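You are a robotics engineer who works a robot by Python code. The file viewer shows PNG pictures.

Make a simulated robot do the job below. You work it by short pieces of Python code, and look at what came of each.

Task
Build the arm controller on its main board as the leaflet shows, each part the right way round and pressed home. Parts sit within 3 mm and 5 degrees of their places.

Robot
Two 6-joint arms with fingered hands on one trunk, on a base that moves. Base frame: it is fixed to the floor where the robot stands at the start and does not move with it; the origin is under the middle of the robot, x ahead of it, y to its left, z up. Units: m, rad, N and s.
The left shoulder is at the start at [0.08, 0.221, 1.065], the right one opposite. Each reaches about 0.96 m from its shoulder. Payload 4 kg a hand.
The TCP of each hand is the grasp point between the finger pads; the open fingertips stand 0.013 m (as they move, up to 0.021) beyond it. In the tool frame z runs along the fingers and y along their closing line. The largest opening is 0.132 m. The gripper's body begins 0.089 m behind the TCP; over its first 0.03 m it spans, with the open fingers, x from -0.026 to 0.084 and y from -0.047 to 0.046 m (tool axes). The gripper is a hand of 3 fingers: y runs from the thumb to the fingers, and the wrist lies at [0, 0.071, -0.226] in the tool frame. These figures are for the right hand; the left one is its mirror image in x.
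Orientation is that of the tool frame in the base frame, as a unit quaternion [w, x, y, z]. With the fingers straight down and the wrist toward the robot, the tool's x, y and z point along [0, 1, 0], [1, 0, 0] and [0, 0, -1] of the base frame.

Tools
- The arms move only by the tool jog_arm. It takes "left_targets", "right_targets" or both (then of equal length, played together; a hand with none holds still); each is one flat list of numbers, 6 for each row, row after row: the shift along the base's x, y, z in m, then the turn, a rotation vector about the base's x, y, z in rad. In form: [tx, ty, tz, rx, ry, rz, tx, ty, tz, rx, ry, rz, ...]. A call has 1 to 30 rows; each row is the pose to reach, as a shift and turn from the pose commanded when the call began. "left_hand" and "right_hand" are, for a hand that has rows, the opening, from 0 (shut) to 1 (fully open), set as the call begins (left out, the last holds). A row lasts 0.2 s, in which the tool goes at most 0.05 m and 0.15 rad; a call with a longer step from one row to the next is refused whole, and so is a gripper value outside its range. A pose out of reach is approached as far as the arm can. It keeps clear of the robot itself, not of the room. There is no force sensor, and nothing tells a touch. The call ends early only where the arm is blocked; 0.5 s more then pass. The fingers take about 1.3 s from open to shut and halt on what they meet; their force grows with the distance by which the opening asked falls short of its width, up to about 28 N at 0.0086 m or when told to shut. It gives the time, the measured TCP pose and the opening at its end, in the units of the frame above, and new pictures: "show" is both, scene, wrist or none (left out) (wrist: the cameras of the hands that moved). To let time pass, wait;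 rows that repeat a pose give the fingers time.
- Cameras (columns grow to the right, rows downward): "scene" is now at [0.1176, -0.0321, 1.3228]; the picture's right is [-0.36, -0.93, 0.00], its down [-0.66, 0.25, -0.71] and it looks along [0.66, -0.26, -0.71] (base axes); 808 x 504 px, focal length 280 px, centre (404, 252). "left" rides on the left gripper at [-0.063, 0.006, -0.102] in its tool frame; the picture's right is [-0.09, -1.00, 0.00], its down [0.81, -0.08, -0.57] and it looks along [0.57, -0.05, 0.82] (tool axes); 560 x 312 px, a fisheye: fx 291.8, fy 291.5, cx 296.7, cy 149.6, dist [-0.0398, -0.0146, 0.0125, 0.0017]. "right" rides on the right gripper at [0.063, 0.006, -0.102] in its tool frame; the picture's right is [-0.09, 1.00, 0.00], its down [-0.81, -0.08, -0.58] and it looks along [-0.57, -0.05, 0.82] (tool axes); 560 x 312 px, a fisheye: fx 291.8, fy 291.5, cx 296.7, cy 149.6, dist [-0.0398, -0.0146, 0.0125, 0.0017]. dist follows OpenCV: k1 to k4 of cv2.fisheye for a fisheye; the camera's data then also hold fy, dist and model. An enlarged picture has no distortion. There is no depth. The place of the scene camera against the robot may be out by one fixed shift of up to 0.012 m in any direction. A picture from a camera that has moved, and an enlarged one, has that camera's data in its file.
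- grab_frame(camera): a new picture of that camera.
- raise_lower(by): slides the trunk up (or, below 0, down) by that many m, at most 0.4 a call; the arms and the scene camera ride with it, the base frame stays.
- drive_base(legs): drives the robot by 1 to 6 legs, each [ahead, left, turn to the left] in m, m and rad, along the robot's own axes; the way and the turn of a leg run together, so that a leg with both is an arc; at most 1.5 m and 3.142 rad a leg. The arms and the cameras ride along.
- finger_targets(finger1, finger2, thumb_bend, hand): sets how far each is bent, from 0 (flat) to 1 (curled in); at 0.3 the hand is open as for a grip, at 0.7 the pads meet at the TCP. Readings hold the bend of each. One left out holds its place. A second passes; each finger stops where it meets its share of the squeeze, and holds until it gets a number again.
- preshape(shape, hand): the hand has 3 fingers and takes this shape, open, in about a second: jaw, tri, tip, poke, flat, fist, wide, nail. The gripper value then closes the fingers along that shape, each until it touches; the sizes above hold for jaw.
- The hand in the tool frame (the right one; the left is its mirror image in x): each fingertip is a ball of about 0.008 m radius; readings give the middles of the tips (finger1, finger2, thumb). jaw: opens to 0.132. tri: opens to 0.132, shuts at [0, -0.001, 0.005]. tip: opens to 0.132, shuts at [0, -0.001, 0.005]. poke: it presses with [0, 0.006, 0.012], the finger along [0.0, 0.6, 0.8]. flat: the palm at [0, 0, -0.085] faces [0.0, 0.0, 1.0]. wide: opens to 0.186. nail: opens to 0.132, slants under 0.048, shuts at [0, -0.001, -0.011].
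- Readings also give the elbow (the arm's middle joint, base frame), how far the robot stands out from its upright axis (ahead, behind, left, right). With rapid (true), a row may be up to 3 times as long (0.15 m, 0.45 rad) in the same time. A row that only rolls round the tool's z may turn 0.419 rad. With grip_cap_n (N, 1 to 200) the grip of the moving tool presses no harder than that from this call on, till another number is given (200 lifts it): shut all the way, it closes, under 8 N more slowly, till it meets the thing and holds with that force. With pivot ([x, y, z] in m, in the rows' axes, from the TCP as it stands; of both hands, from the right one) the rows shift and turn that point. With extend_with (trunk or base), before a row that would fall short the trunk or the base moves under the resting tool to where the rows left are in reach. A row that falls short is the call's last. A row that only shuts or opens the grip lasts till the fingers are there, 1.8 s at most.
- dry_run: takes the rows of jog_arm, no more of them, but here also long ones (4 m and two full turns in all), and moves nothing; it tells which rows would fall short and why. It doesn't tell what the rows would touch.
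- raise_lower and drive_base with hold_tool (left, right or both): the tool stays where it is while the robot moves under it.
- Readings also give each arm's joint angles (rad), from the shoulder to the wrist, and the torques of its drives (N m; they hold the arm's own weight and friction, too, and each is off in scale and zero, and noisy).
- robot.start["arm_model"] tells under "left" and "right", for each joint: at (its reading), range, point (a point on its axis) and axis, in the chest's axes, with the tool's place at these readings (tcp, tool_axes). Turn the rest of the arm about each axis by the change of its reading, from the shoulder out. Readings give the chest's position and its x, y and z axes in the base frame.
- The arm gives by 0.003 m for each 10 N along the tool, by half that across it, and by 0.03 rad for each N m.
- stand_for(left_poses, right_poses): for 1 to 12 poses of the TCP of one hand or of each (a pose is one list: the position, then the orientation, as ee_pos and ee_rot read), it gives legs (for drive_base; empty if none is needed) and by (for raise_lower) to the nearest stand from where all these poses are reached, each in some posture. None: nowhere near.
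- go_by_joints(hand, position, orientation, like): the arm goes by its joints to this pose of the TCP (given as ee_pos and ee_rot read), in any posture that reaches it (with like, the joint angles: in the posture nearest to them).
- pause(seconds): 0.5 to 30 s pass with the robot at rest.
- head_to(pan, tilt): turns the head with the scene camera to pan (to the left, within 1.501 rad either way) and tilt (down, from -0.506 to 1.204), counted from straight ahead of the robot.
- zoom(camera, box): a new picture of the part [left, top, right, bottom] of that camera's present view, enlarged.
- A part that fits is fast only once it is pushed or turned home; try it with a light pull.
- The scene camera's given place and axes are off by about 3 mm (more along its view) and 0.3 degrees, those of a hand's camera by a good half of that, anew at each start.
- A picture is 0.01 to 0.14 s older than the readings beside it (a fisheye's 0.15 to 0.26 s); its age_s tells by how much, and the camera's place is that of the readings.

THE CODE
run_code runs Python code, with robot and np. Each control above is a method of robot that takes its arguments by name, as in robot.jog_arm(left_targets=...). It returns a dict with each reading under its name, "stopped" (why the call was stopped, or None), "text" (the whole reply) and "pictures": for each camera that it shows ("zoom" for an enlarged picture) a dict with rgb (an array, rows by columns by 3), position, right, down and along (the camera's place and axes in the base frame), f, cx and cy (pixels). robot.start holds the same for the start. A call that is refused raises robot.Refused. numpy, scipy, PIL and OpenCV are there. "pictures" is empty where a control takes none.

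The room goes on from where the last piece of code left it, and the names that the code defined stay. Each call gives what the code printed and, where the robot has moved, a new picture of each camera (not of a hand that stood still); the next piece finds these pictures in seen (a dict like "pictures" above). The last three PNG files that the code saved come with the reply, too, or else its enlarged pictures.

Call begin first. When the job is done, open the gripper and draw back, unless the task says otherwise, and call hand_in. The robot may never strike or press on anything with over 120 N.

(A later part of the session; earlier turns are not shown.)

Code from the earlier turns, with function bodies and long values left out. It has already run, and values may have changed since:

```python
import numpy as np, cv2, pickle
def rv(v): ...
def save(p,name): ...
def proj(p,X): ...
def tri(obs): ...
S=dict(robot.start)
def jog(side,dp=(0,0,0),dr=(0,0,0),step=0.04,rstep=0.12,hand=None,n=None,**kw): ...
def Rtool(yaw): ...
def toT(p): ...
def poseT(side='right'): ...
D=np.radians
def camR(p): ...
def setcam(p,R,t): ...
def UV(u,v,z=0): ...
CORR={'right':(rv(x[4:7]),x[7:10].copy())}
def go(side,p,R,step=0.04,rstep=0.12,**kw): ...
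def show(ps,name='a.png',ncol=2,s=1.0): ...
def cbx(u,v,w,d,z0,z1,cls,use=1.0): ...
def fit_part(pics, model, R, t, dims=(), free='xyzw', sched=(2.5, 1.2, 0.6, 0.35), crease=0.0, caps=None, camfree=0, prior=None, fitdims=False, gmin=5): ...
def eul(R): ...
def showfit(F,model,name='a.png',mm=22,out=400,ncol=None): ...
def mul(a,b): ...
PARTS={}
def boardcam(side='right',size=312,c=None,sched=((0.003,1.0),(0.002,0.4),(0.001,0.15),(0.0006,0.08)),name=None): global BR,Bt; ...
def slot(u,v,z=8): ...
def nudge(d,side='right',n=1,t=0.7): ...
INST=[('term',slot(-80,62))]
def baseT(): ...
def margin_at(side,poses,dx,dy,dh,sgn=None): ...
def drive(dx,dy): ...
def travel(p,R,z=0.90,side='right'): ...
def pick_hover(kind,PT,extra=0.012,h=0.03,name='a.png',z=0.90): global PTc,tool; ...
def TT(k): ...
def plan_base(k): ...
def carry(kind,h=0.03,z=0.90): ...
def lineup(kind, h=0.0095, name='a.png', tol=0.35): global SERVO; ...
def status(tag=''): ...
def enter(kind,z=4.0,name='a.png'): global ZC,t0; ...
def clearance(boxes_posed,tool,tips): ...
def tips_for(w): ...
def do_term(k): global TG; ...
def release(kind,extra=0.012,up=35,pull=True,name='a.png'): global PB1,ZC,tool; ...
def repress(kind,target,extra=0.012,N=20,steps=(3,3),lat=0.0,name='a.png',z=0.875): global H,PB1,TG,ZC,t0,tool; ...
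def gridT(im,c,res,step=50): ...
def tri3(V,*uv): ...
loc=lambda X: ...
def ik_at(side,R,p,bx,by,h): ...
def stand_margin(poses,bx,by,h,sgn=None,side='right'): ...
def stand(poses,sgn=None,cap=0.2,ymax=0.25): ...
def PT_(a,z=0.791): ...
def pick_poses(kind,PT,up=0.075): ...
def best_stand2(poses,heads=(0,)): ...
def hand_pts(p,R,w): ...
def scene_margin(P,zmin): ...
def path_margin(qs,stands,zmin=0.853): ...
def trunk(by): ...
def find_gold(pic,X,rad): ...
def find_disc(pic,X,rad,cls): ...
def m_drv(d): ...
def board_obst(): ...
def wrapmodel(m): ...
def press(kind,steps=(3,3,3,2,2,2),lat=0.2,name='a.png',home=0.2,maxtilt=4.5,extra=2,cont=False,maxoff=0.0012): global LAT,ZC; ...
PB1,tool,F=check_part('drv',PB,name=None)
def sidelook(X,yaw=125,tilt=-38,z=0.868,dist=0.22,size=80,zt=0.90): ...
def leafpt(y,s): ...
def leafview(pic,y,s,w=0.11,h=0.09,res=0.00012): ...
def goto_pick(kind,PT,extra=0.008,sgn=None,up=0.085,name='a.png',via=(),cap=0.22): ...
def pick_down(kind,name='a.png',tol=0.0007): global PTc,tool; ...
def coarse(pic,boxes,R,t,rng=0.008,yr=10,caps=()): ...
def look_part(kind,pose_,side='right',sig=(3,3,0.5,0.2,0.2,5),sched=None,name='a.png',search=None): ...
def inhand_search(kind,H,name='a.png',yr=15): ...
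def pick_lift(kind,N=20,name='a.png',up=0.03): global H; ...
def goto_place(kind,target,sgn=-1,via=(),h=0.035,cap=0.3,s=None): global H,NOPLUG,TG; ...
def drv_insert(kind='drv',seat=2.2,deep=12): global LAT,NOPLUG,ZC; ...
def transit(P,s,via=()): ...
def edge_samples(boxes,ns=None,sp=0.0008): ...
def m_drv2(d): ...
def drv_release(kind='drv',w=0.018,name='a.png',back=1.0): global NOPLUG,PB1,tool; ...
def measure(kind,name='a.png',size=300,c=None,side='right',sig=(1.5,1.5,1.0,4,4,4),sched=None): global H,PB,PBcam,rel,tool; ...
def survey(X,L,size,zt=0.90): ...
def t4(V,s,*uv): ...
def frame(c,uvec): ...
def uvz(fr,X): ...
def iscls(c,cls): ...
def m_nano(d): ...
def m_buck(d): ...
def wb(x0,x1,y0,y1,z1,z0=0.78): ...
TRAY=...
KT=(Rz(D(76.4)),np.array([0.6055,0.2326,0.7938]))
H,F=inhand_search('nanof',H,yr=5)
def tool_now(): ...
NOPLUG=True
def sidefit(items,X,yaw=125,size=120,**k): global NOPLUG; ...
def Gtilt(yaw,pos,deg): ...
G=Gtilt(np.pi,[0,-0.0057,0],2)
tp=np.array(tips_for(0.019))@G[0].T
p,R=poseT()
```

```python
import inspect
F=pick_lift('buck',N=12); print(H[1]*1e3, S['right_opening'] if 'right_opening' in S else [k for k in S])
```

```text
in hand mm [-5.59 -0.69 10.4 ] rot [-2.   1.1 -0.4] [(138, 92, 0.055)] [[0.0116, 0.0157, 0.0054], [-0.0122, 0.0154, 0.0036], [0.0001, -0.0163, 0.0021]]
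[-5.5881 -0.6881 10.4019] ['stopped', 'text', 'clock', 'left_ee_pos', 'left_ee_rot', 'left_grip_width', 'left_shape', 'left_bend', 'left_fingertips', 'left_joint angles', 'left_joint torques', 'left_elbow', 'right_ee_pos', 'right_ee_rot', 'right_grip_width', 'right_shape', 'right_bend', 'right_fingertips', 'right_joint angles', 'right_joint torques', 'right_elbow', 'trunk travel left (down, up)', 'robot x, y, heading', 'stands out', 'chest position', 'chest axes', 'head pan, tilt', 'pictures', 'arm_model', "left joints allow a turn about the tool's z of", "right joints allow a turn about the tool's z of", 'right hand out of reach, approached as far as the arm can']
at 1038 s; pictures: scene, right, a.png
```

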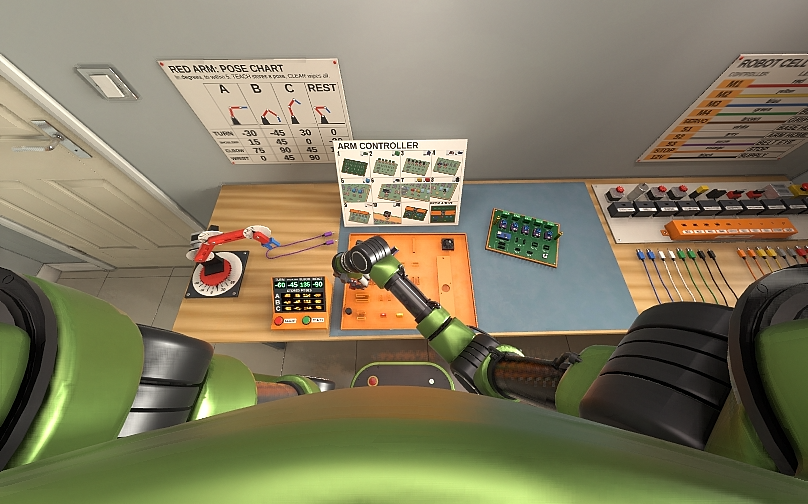

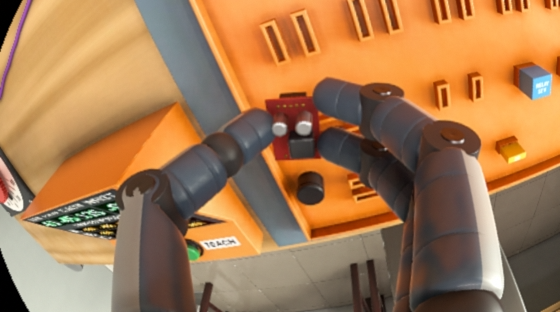

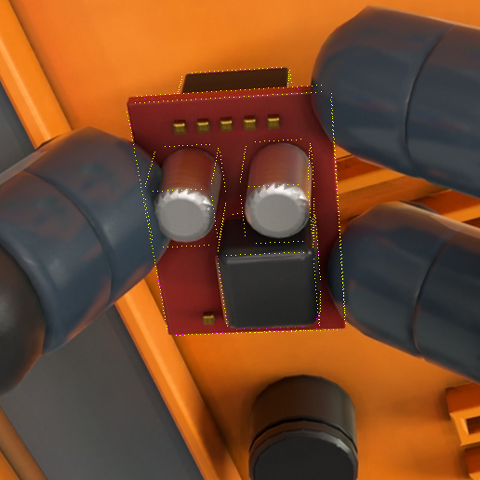

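```python
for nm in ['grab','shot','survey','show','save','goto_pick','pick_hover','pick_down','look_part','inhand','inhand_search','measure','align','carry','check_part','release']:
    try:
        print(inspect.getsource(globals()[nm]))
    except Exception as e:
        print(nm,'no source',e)
from PIL import Image
r=robot.zoom(camera='scene',box=[335,150,470,230])
Image.fromarray(r['pictures']['zoom']['rgb']).save('a.png')
```

```text
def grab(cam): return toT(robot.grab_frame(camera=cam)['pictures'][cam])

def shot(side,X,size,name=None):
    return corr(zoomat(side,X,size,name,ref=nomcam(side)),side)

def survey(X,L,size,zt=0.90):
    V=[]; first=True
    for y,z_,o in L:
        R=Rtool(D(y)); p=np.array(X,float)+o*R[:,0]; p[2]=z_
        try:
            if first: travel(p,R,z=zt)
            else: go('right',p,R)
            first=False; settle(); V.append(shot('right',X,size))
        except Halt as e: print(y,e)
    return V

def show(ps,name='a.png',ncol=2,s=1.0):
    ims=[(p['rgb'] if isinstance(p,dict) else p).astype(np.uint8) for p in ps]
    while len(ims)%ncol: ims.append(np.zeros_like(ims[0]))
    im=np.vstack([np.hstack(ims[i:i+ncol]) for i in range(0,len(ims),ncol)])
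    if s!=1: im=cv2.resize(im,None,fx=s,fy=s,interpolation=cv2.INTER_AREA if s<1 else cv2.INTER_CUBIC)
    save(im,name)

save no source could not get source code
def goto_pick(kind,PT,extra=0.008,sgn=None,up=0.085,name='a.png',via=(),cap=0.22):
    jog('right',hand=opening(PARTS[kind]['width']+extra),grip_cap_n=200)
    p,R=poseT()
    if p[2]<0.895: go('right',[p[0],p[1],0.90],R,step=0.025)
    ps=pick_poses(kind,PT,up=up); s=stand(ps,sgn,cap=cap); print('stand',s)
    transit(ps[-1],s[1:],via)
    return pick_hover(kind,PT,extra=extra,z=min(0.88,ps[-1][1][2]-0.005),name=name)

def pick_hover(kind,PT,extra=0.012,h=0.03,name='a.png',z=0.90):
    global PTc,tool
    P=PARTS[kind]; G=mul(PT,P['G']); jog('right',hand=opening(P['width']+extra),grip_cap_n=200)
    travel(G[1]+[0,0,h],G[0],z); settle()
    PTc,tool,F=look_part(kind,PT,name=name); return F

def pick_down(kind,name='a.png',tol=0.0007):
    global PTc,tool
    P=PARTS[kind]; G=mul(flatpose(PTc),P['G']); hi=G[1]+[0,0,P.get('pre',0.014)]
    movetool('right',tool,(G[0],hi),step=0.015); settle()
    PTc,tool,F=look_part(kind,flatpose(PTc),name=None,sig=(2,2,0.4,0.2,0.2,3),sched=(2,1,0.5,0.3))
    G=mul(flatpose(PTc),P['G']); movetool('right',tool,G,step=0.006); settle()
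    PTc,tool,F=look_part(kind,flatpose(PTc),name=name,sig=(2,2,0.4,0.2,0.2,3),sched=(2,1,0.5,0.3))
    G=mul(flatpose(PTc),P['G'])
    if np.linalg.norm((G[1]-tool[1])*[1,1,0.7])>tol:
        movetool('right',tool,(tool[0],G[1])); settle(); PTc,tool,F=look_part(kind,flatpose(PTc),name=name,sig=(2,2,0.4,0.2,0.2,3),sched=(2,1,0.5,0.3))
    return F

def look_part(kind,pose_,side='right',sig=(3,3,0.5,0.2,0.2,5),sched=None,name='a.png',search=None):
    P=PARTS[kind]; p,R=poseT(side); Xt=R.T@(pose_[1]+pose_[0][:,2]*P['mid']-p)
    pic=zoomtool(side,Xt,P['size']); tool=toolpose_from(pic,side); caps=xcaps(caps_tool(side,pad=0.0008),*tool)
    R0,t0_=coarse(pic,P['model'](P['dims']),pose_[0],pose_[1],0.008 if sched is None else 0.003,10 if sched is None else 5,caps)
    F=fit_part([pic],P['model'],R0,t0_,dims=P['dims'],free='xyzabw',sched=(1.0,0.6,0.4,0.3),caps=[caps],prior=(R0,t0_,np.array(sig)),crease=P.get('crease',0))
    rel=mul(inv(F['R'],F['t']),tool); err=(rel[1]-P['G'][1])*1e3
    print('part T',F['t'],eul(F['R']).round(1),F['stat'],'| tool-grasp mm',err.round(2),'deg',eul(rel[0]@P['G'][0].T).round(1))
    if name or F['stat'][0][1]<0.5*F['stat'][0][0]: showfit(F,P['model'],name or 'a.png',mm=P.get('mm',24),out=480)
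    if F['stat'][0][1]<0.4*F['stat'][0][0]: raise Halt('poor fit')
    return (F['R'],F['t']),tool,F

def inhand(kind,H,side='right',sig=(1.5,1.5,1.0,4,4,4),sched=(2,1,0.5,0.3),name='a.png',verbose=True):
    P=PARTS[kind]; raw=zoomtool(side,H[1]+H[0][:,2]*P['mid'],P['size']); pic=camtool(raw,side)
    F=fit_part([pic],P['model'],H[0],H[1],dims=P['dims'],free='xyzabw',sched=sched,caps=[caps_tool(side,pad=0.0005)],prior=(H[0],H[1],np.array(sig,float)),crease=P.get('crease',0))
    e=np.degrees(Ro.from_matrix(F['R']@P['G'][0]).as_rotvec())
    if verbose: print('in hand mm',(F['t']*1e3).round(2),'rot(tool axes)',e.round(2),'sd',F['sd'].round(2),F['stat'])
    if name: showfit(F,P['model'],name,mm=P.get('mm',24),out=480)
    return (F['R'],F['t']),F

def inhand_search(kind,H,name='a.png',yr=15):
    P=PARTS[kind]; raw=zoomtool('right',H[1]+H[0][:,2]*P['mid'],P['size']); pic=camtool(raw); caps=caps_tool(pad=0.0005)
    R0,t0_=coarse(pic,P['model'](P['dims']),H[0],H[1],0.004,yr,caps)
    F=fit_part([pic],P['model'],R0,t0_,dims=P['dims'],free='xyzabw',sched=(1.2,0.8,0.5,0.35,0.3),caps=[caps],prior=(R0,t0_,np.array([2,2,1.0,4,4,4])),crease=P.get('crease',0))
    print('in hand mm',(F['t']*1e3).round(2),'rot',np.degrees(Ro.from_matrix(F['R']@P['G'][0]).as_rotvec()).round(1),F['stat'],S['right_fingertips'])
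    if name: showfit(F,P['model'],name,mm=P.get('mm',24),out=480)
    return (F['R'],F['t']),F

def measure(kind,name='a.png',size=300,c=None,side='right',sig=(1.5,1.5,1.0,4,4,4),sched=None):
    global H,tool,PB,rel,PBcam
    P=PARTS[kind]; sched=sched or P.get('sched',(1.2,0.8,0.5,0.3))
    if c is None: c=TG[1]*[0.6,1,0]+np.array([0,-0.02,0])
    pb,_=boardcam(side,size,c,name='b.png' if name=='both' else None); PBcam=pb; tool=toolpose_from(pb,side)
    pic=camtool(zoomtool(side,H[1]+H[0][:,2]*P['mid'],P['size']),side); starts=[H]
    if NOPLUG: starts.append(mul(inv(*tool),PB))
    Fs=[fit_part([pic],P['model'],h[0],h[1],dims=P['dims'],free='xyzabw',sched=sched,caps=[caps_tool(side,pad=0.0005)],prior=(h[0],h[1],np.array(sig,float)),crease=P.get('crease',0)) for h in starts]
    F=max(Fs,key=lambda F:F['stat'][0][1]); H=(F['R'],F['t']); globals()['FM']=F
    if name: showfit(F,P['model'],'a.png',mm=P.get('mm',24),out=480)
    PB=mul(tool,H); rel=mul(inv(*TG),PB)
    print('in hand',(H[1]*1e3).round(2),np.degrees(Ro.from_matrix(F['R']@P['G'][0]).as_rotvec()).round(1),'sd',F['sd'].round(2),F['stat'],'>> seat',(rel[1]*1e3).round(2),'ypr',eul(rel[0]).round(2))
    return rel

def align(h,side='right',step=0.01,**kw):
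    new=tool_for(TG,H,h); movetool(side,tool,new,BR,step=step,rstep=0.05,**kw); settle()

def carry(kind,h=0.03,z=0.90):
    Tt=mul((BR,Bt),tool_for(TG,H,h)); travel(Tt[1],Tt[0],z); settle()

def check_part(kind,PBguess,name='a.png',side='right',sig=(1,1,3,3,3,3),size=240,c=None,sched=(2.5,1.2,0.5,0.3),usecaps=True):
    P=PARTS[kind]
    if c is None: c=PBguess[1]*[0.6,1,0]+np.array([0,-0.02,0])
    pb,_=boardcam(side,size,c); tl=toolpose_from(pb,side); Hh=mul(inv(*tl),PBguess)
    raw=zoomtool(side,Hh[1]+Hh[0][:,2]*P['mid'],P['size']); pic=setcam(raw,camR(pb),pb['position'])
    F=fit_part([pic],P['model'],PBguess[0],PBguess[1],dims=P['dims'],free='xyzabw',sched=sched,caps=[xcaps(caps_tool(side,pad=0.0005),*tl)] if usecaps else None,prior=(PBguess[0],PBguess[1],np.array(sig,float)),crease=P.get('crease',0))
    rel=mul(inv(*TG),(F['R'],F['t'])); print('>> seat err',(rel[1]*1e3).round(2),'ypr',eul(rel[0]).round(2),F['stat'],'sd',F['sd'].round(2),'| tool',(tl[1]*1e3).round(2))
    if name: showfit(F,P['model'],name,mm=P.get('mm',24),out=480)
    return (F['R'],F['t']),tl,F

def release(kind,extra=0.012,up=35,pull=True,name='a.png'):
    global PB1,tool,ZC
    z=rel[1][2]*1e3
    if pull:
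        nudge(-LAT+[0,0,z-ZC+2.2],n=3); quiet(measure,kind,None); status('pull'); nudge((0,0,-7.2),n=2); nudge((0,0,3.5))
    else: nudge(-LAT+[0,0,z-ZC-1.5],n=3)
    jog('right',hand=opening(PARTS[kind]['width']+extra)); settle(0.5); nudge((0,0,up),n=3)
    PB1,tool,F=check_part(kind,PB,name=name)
at 1038 s; pictures: a.png
```

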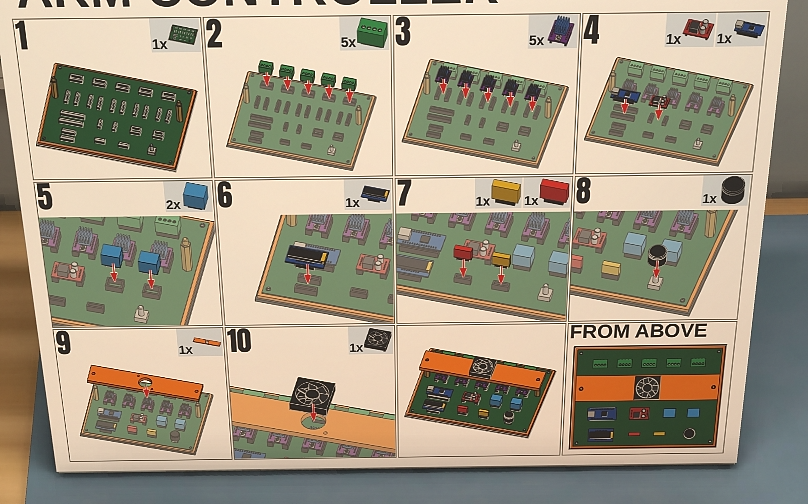

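```python
r=robot.zoom(camera='scene',box=[428,203,460,223])
Image.fromarray(r['pictures']['zoom']['rgb']).save('c.png')
goto_place('buck',slot(-10,-28),sgn=1,cap=0.2)
measure('buck','both')
```

```text
stand [0.2  0.2  1.43] 0.23
path arm 0 0.009
clearance [(np.float64(19.7), 'board', 0), (np.float64(9.7), 'board', 0), (np.float64(4.7), 'board', 0)]
board: n 438 inl 438 res 0.011 shift mm [ 0.  -0.6  0.6] rot [ 0.05 -0.06 -0.11]
in hand [-6.06 -0.68 10.25] [-1.9  1.3 -0.8] sd [0.75 0.73 0.9  3.74 3.97 3.76] [(37, 3, 0.098)] >> seat [-1.07  1.63 35.73] ypr [ 0.   -0.29 -0.16]
at 1048 s; pictures: scene, right, left, c.png, b.png, a.png
```

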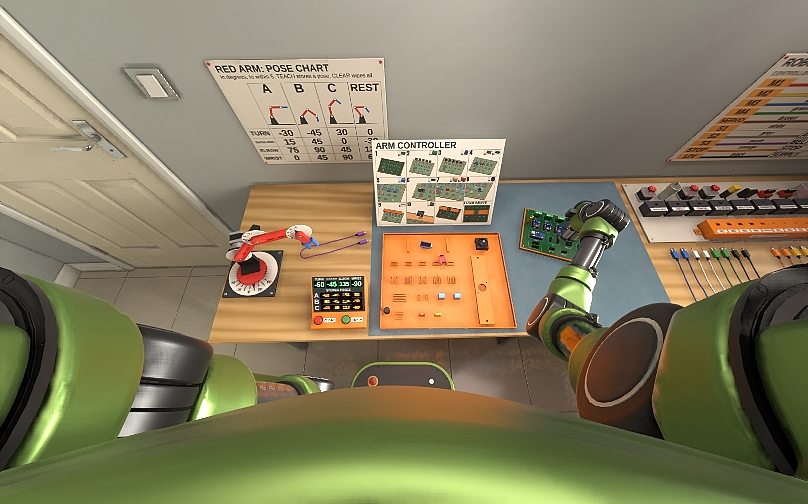

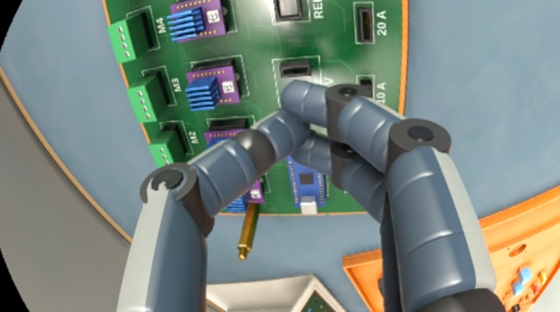

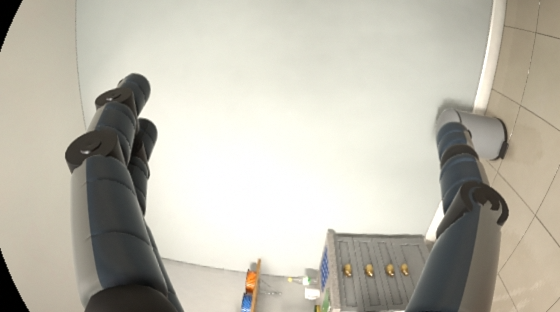

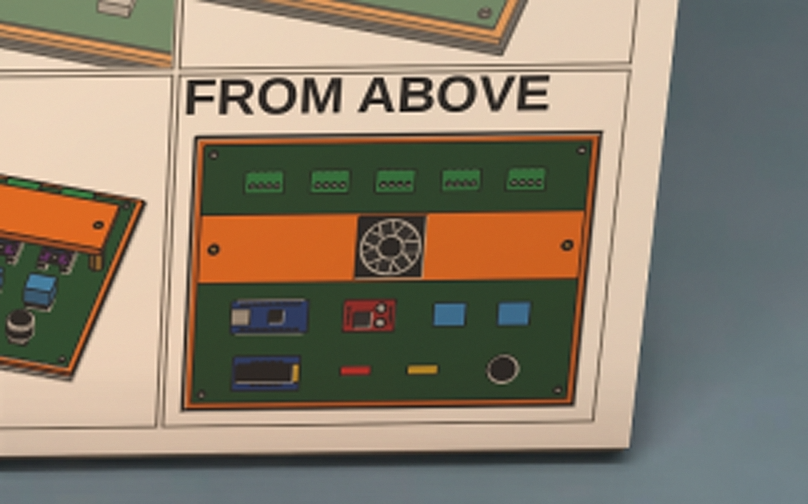

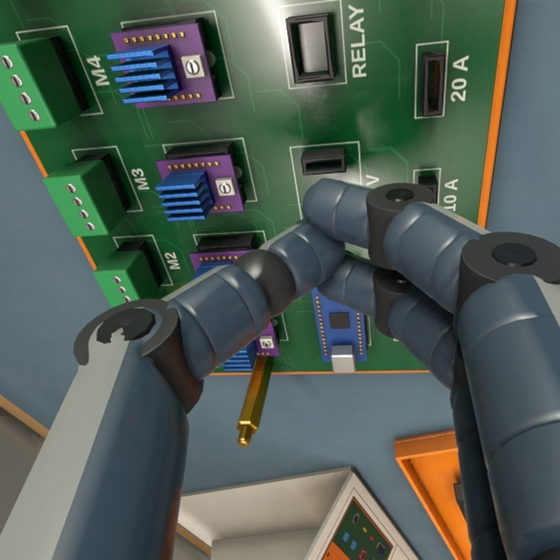

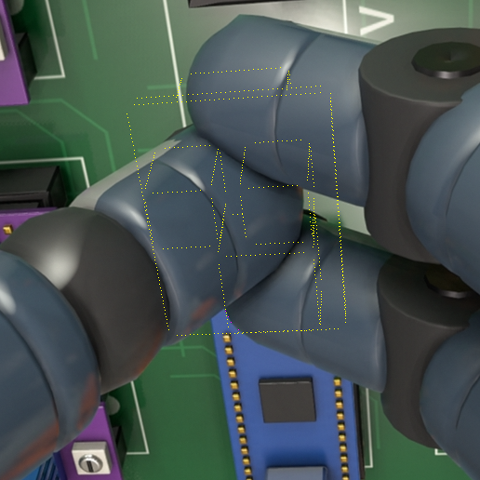

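```python
r=robot.zoom(camera='scene',box=[405,235,475,280])
Image.fromarray(r['pictures']['zoom']['rgb']).save('a.png')
r=robot.zoom(camera='scene',box=[375,228,525,335])
Image.fromarray(r['pictures']['zoom']['rgb']).save('b.png')
print(S['right_fingertips'],S['right_grip_width'])
```

```text
[[0.012, 0.0034, 0.0047], [-0.012, 0.0042, 0.0043], [0.0006, -0.0027, 0.0014]] 0.0001
at 1048 s; pictures: a.png, b.png
```

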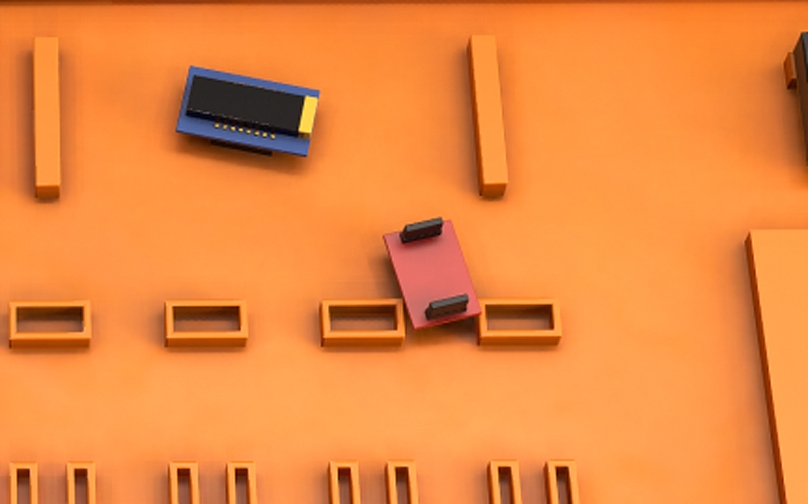

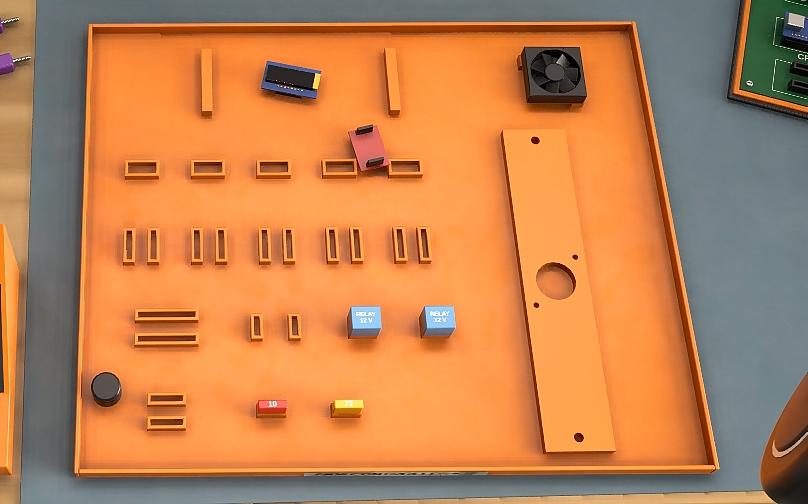

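```python
f=PARTS['buck']['model']
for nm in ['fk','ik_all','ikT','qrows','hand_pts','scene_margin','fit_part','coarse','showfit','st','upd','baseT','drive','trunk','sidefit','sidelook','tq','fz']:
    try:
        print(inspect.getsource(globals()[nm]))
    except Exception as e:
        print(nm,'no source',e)
print(CORR.keys(), CORR['right'])
print(robot.start['arm_model'])
print(S['left_joint angles'],poseT('left'),S['right_joint angles'],baseT(),S['chest position'])
```

```text
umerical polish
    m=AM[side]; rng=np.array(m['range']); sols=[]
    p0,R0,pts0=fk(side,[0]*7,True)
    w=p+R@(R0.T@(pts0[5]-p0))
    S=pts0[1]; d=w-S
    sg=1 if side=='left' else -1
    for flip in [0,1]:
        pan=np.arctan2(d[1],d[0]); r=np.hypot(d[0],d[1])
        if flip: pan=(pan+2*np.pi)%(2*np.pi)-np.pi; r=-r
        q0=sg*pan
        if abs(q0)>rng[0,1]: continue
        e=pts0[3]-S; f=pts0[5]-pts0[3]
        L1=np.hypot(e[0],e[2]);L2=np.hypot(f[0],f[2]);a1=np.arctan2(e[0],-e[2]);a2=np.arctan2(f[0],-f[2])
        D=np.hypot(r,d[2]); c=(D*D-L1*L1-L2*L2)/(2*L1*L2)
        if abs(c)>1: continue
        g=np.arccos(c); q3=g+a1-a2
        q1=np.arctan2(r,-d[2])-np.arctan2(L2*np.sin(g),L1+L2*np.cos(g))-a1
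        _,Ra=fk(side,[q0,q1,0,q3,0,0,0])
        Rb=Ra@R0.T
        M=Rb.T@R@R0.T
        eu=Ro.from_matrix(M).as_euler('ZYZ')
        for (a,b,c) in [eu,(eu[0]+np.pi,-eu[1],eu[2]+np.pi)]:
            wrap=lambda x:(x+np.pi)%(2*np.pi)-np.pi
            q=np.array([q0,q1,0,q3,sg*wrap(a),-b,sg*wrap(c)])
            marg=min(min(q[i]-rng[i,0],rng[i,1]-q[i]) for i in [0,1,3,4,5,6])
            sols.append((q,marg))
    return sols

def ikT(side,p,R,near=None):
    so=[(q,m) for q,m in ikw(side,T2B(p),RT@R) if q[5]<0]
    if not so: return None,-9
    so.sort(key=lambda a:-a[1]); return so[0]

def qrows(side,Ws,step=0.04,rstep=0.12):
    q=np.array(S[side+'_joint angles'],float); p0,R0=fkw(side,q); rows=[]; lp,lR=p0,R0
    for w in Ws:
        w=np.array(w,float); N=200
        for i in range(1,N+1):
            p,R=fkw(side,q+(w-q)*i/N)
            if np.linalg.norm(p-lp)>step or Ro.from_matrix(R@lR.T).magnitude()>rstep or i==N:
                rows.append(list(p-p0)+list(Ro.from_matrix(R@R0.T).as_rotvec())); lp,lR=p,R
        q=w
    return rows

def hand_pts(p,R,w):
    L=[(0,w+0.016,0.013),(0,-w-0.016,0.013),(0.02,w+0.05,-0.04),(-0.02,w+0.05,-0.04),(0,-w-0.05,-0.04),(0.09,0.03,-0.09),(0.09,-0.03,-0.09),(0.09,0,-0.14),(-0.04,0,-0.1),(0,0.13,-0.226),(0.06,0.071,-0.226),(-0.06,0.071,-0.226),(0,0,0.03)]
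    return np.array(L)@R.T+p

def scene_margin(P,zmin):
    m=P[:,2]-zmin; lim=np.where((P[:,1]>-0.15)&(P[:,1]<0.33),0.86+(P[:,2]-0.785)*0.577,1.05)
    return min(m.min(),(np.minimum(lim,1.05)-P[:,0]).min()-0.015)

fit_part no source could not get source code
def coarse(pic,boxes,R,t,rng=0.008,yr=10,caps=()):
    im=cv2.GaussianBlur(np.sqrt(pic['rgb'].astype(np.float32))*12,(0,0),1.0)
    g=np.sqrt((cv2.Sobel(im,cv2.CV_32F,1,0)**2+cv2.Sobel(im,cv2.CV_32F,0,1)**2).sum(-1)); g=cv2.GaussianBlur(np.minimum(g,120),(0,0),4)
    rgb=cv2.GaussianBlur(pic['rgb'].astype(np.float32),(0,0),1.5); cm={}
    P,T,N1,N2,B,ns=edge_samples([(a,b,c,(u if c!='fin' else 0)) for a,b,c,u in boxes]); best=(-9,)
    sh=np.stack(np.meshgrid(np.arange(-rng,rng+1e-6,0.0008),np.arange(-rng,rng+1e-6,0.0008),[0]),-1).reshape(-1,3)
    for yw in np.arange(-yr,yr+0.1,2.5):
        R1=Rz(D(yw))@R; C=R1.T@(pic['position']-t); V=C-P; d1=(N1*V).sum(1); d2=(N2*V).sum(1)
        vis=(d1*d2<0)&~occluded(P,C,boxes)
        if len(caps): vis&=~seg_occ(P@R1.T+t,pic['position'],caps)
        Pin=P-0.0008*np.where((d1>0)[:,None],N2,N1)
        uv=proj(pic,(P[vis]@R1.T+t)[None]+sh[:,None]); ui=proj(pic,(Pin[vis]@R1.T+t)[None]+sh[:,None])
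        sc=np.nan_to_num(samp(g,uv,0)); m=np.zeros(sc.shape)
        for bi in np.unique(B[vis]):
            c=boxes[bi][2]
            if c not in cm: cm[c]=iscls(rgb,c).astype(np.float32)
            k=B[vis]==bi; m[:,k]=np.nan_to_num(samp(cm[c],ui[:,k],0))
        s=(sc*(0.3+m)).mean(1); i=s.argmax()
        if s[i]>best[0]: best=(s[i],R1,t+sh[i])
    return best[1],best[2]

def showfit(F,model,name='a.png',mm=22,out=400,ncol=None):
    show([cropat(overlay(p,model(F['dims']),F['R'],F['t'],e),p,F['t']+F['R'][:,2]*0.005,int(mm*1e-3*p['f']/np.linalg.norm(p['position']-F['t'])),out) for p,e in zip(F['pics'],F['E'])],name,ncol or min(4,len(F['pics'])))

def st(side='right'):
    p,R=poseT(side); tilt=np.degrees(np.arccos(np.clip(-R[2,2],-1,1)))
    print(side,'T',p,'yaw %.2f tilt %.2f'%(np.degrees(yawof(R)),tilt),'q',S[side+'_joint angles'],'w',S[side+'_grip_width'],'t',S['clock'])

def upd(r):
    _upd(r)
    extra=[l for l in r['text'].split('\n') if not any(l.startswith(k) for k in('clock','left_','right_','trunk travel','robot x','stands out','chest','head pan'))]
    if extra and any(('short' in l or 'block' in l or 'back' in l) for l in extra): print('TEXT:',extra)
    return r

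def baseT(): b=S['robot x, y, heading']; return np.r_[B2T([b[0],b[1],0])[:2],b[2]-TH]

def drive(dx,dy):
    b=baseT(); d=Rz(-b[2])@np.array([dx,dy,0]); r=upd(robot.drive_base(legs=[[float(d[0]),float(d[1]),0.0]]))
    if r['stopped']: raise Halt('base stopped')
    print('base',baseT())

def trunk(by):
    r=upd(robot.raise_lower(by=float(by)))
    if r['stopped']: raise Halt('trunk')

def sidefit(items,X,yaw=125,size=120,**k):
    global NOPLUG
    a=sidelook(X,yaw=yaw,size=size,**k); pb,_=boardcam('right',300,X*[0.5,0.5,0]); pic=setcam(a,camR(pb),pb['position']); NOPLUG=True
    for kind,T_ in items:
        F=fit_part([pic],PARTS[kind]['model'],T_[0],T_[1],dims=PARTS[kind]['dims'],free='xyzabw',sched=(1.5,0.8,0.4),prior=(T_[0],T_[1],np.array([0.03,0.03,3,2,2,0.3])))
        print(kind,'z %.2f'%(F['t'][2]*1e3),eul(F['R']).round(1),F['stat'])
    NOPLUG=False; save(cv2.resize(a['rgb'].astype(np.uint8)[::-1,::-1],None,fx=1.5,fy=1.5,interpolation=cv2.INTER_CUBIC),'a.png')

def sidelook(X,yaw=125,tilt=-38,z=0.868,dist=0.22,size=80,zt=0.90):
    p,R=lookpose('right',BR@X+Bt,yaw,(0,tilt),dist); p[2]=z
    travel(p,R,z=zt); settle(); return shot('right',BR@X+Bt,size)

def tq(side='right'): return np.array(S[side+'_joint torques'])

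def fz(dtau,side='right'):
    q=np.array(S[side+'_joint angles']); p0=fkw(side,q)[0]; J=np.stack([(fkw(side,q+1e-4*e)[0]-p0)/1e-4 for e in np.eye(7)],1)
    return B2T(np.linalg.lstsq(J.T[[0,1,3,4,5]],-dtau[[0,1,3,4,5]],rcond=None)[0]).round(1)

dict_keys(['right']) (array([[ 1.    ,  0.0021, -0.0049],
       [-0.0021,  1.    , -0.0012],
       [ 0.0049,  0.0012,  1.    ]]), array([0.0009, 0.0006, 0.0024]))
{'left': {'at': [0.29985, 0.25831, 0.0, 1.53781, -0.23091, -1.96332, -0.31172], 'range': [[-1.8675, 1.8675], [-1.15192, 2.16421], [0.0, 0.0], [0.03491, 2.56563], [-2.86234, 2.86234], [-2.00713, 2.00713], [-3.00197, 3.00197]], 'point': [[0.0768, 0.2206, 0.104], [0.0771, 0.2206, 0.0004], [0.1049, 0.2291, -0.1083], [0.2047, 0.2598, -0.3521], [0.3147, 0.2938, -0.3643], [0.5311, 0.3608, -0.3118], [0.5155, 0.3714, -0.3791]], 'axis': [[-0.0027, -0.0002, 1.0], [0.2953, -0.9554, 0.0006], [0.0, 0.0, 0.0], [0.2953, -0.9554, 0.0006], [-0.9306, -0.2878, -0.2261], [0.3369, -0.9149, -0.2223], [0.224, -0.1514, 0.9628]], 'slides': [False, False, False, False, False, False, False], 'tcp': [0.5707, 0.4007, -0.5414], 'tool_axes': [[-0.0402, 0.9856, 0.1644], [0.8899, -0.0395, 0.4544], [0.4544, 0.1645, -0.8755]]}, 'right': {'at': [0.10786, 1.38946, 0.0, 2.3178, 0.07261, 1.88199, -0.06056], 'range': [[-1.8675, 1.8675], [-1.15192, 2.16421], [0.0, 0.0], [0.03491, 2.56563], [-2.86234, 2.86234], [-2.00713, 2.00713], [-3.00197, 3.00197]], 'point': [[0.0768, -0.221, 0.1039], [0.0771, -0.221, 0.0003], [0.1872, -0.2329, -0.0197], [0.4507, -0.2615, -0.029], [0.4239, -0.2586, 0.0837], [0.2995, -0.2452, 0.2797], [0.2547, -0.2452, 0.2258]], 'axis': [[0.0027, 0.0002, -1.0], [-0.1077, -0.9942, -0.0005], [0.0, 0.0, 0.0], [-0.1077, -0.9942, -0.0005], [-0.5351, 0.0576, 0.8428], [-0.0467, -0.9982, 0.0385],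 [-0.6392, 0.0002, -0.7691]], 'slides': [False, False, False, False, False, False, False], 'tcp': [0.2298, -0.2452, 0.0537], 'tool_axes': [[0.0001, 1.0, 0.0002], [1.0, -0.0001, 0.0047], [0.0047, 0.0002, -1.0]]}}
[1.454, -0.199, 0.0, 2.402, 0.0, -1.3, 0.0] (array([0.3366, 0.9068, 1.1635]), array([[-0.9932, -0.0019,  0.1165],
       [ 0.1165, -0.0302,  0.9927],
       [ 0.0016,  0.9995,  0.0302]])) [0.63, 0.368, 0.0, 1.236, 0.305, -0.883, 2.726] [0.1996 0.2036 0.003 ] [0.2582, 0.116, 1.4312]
at 1048 s; pictures: none, as the robot has not moved
```

```python
z=toT(robot.zoom(camera='scene',box=[405,235,475,280])['pictures']['zoom'])
def hit(p,uv,zz):
    d=p['along']+p['right']*(uv[0]-p['cx'])/p['f']+p['down']*(uv[1]-p['cy'])/p['f']
    return p['position']+d*(zz-p['position'][2])/d[2]
C=np.array([hit(z,uv,0.7975) for uv in [(384,235),(451,220),(481,314),(414,329)]])-[0.004,0.003,0]
print(C, np.linalg.norm(np.roll(C,-1,0)-C,axis=1)); X0=C.mean(0); du=(C[0]+C[1]-C[2]-C[3]); print(X0,np.degrees(np.arctan2(du[1],du[0])))
jog('right',hand=0.5,grip_cap_n=200)
p,R=poseT(); go('right',[p[0],p[1],0.90],R,step=0.025)
ps=[(Rtool(D(y)),np.r_[X0[:2],0.87]) for y in (100,130,160)]
print(stand(ps,1),stand(ps,-1))
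ps=[(Rtool(D(y)),np.r_[X0[:2],0.87]) for y in (200,230,270)]
print(stand(ps,1),stand(ps,-1))
```

```text
[[0.7239 0.0804 0.7975]
 [0.729  0.0594 0.7975]
 [0.6971 0.0524 0.7975]
 [0.6921 0.073  0.7975]] [0.0216 0.0327 0.0212 0.0326]
[0.7105 0.0663 0.7975] 12.767447425802237
None [0.2429 0.2    0.2    1.46  ]
[0.2131 0.2    0.24   1.49  ] None
at 1050 s; pictures: scene, right, 1658_zoom.png
```

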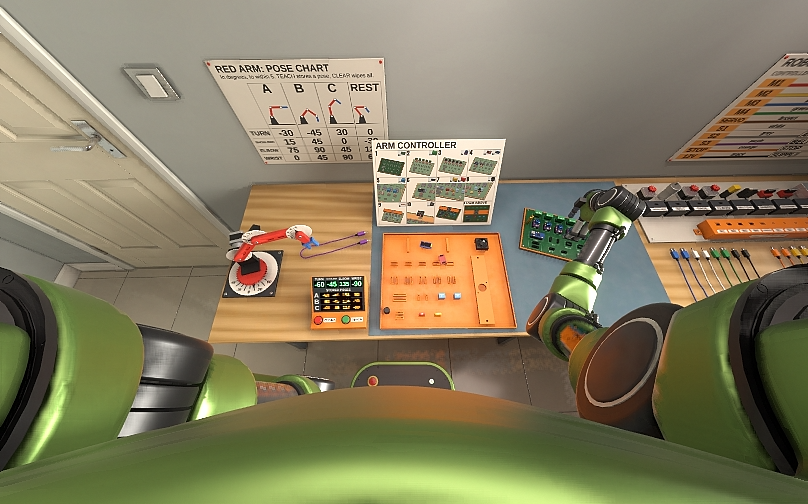

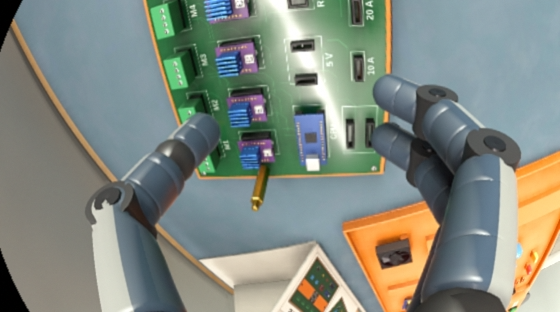

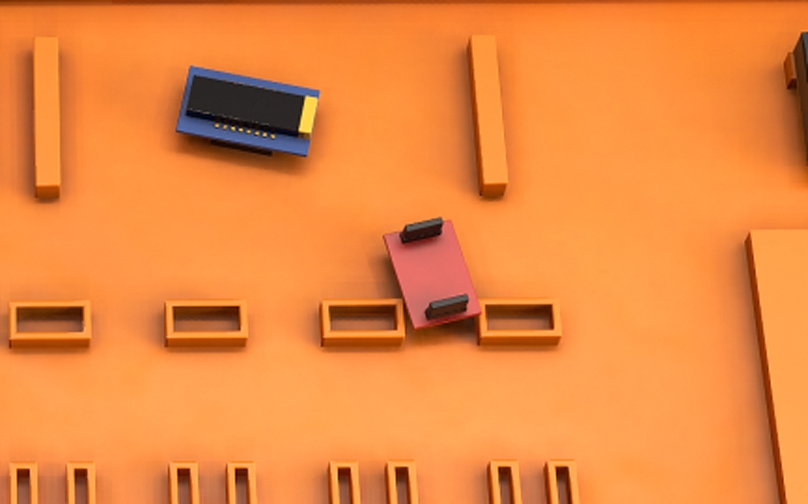

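```python
ps=[(Rtool(D(y)),np.r_[X0[:2],0.87]) for y in (200,230,270)]
transit((Rtool(D(200)),np.r_[X0[:2],0.90]),(0.2,0.24,1.49))
V=survey(X0,[(200,0.86,0.05),(235,0.86,0.04),(270,0.86,0.05)],90)
show(V,'a.png',3,0.8)
```

```text
path arm 0 0.017
at 1064 s; pictures: scene, right, left, a.png
```

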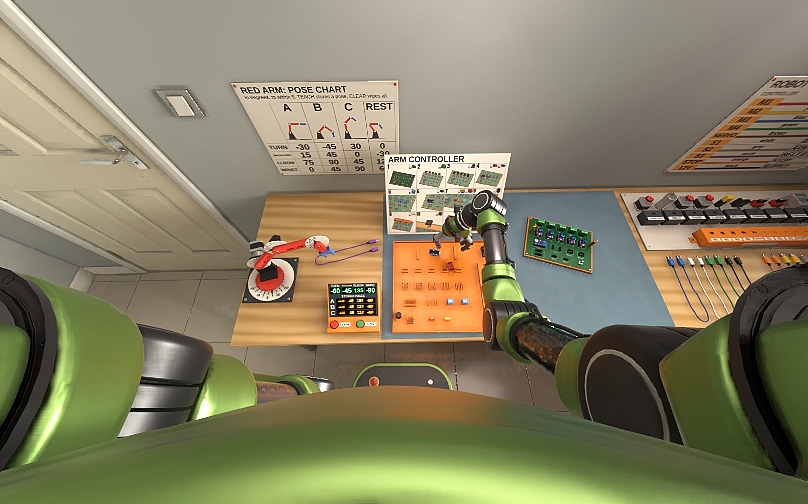

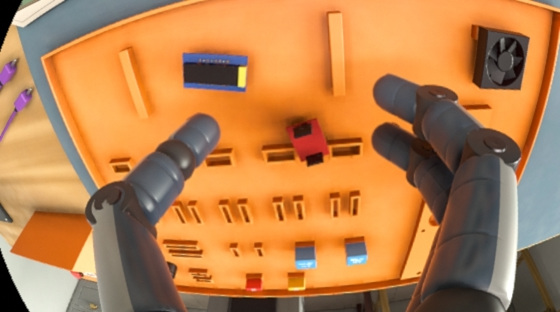

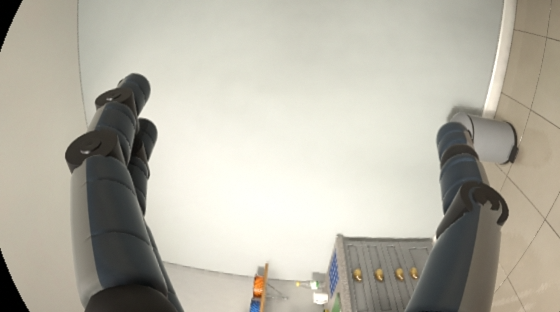

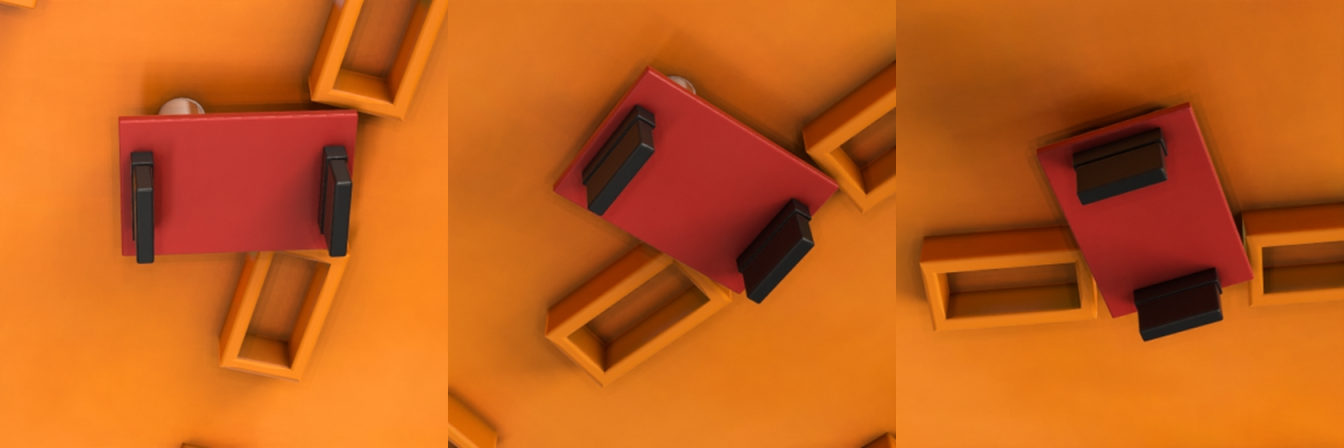

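```python
NOPLUG=False
def m_bu(d): return [cbx(0,0,d[0],d[1],0,1.6,'red'),cbx(d[2],0,d[3],d[4],-d[5],0,'black',0.7),cbx(-d[2],0,d[3],d[4],-d[5],0,'black',0.7),cbx(d[2],0,d[6],d[7],-d[8],-d[5],'black',0.7),cbx(-d[2],0,d[6],d[7],-d[8],-d[5],'black',0.7)]
hd=D(12.8); Ru=np.stack([[np.cos(hd-np.pi/2),np.sin(hd-np.pi/2),0],[-np.cos(hd),-np.sin(hd),0],[0,0,-1]],1); print(np.linalg.det(Ru))
d0=[32,22,13,3,13,3,2.2,12.3,9]
F=fit_part(V,m_bu,Ru,X0.copy(),dims=d0,free='xyzabw',sched=(3,2,1,0.6,0.4))
print(F['t'],F['R'].round(3),F['stat'])
F=fit_part(V,m_bu,F['R'],F['t'],dims=d0,free='xyzabw',fitdims=[2,3,4,5,6,7,8],camfree=True,sched=(1,0.6,0.4,0.3))
print(F['t'],F['R'].round(3),F['stat'],np.round(F['dims'],2)); showfit(F,m_bu,mm=24,out=440)
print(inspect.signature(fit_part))
```

```text
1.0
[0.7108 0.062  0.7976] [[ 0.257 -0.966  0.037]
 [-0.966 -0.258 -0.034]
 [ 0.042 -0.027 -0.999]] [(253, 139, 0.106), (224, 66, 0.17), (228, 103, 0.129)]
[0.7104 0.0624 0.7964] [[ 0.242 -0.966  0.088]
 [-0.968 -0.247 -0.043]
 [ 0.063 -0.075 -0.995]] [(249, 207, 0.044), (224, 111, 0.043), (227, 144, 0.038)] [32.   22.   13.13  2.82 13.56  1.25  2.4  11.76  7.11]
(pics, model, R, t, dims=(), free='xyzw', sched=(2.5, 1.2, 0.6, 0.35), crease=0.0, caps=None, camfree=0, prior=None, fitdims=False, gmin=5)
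at 1064 s; pictures: a.png
```

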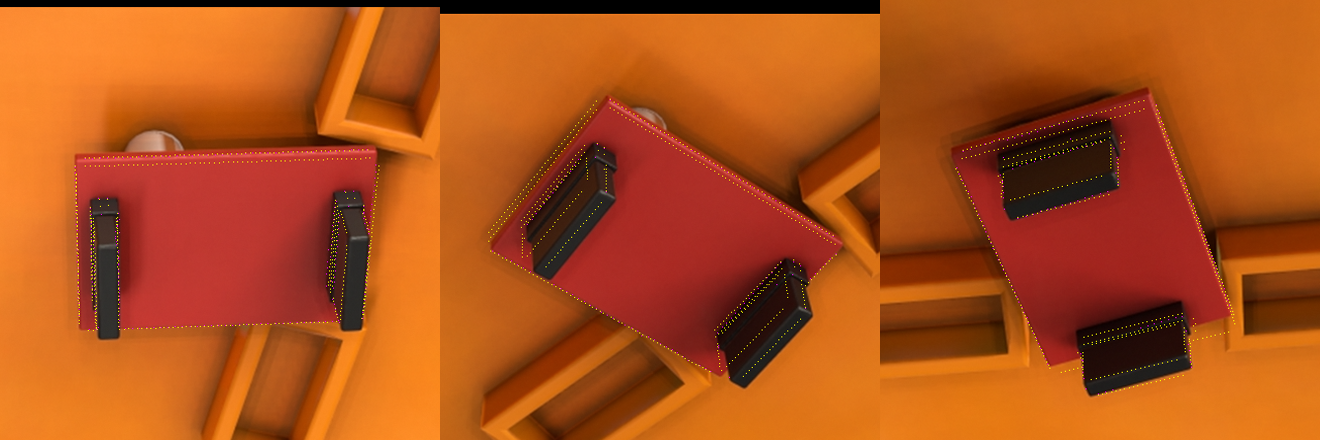

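```python
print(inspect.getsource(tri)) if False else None
def tri2(pics,uvs):
    A=np.zeros((3,3)); b=np.zeros(3)
    for p,uv in zip(pics,uvs):
        if uv is None: continue
        d=p['along']+p['right']*(uv[0]-p['cx'])/p['f']+p['down']*(uv[1]-p['cy'])/p['f']; d/=np.linalg.norm(d); M=np.eye(3)-np.outer(d,d); A+=M; b+=M@p['position']
    X=np.linalg.solve(A,b); return X,[np.round(proj(p,X)-uv,1) for p,uv in zip(pics,uvs) if uv is not None]
def s3(a,b,c): return [None if q is None else np.array([q[0]-448*i,q[1]])/0.8 for i,q in enumerate((a,b,c))]
for q in [((120,121),(650,70),(1039,152)),((357,116),(837,188),(1191,107)),((122,255),(555,191),(1113,317)),((137,193),(645,145),(1078,192)),((138,262),(599,214),(1080,204)),((333,255),(758,303),(1222,320))]:
    print(*tri2(V,s3(*q)))
print(V[0]['rgb'].shape)
show([V[0],V[2]],'a.png',2,1.2)
```

```text
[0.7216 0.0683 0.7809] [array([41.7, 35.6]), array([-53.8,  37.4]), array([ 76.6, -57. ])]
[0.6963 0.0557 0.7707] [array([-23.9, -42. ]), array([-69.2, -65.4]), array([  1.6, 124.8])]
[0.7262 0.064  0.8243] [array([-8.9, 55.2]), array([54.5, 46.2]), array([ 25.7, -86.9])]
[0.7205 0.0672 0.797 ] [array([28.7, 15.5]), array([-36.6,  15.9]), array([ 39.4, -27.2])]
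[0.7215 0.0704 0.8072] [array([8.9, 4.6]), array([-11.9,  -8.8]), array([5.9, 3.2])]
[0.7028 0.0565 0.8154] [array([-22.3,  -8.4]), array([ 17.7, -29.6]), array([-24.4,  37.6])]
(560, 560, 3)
at 1064 s; pictures: a.png
```

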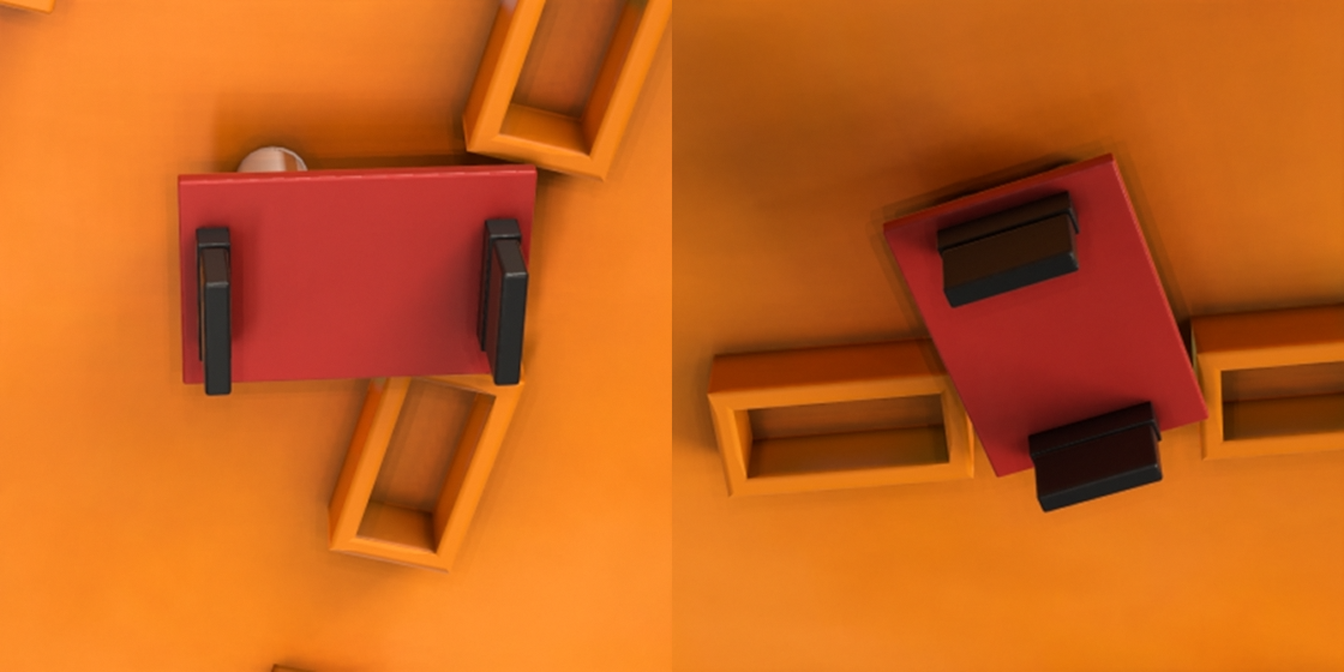

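```python
Q=[]
for q in [((120,121),(650,70),(1191,107)),((357,116),(837,188),(1252,278)),((122,255),(555,191),(1039,152)),(None,(741,293),(1113,317)),((138,262),(599,214),(1080,204)),((333,255),(758,303),(1143,341))]:
    X,e=tri2(V,s3(*q)); Q.append(X); print(X,e)
Q=np.array(Q); c=Q[:4].mean(0); Yp=(Q[1]+Q[3]-Q[0]-Q[2]); Xp=(Q[0]+Q[1]-Q[2]-Q[3]); print(np.linalg.norm(Yp)/2,np.linalg.norm(Xp)/2)
Yp/=np.linalg.norm(Yp); Xp-=Yp*(Xp@Yp); Xp/=np.linalg.norm(Xp); Ru=np.stack([Xp,Yp,np.cross(Xp,Yp)],1); print(c,Ru.round(3),((Q-c)@Ru*1e3).round(1))
d0=[32,22,13,3,13,2.5,2.2,12.3,9.3]
F=fit_part(V,m_bu,Ru,c,dims=d0,free='xyzabw',fitdims=[2,3,4,5,6,7,8],sched=(0.8,0.6,0.4,0.3))
print(F['t'],F['R'].round(3),F['stat'],np.round(F['dims'],2)); showfit(F,m_bu,mm=24,out=440)
```

```text
[0.7284 0.0555 0.7971] [array([3.7, 0.7]), array([-6.9, -8.4]), array([0.7, 6.7])]
[0.6978 0.0482 0.7944] [array([2.8, 1.1]), array([-4.8, -7.8]), array([0.1, 5.8])]
[0.7233 0.0765 0.7972] [array([3.5, 0. ]), array([-7.6, -9.2]), array([0.4, 8.5])]
[0.6906 0.0694 0.7919] [array([-1.1, -6.3]), array([-1.9,  5.8])]
[0.7215 0.0704 0.8072] [array([8.9, 4.6]), array([-11.9,  -8.8]), array([5.9, 3.2])]
[0.6963 0.0641 0.805 ] [array([7.3, 4.6]), array([-9.4, -8.5]), array([4.3, 3.3])]
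0.03267966016008981 0.022003972534068633
[0.71   0.0624 0.7951] [[ 0.215 -0.968  0.128]
 [-0.975 -0.219 -0.019]
 [ 0.047 -0.12  -0.992]] [[ 10.8 -16.5   0.6]
 [ 11.2  15.1  -0.6]
 [-10.8 -16.1  -0.6]
 [-11.2  17.6   0.6]
 [ -4.8 -14.3 -10.7]
 [ -4.1  11.7 -11.6]]
[0.7108 0.0622 0.7964] [[ 0.237 -0.962  0.137]
 [-0.971 -0.239  0.004]
 [ 0.029 -0.134 -0.991]] [(200, 119, 0.07), (210, 60, 0.082), (215, 129, 0.049)] [32.   22.   13.06  1.97  9.57  2.28  2.88 11.68  9.1 ]
at 1064 s; pictures: a.png
```

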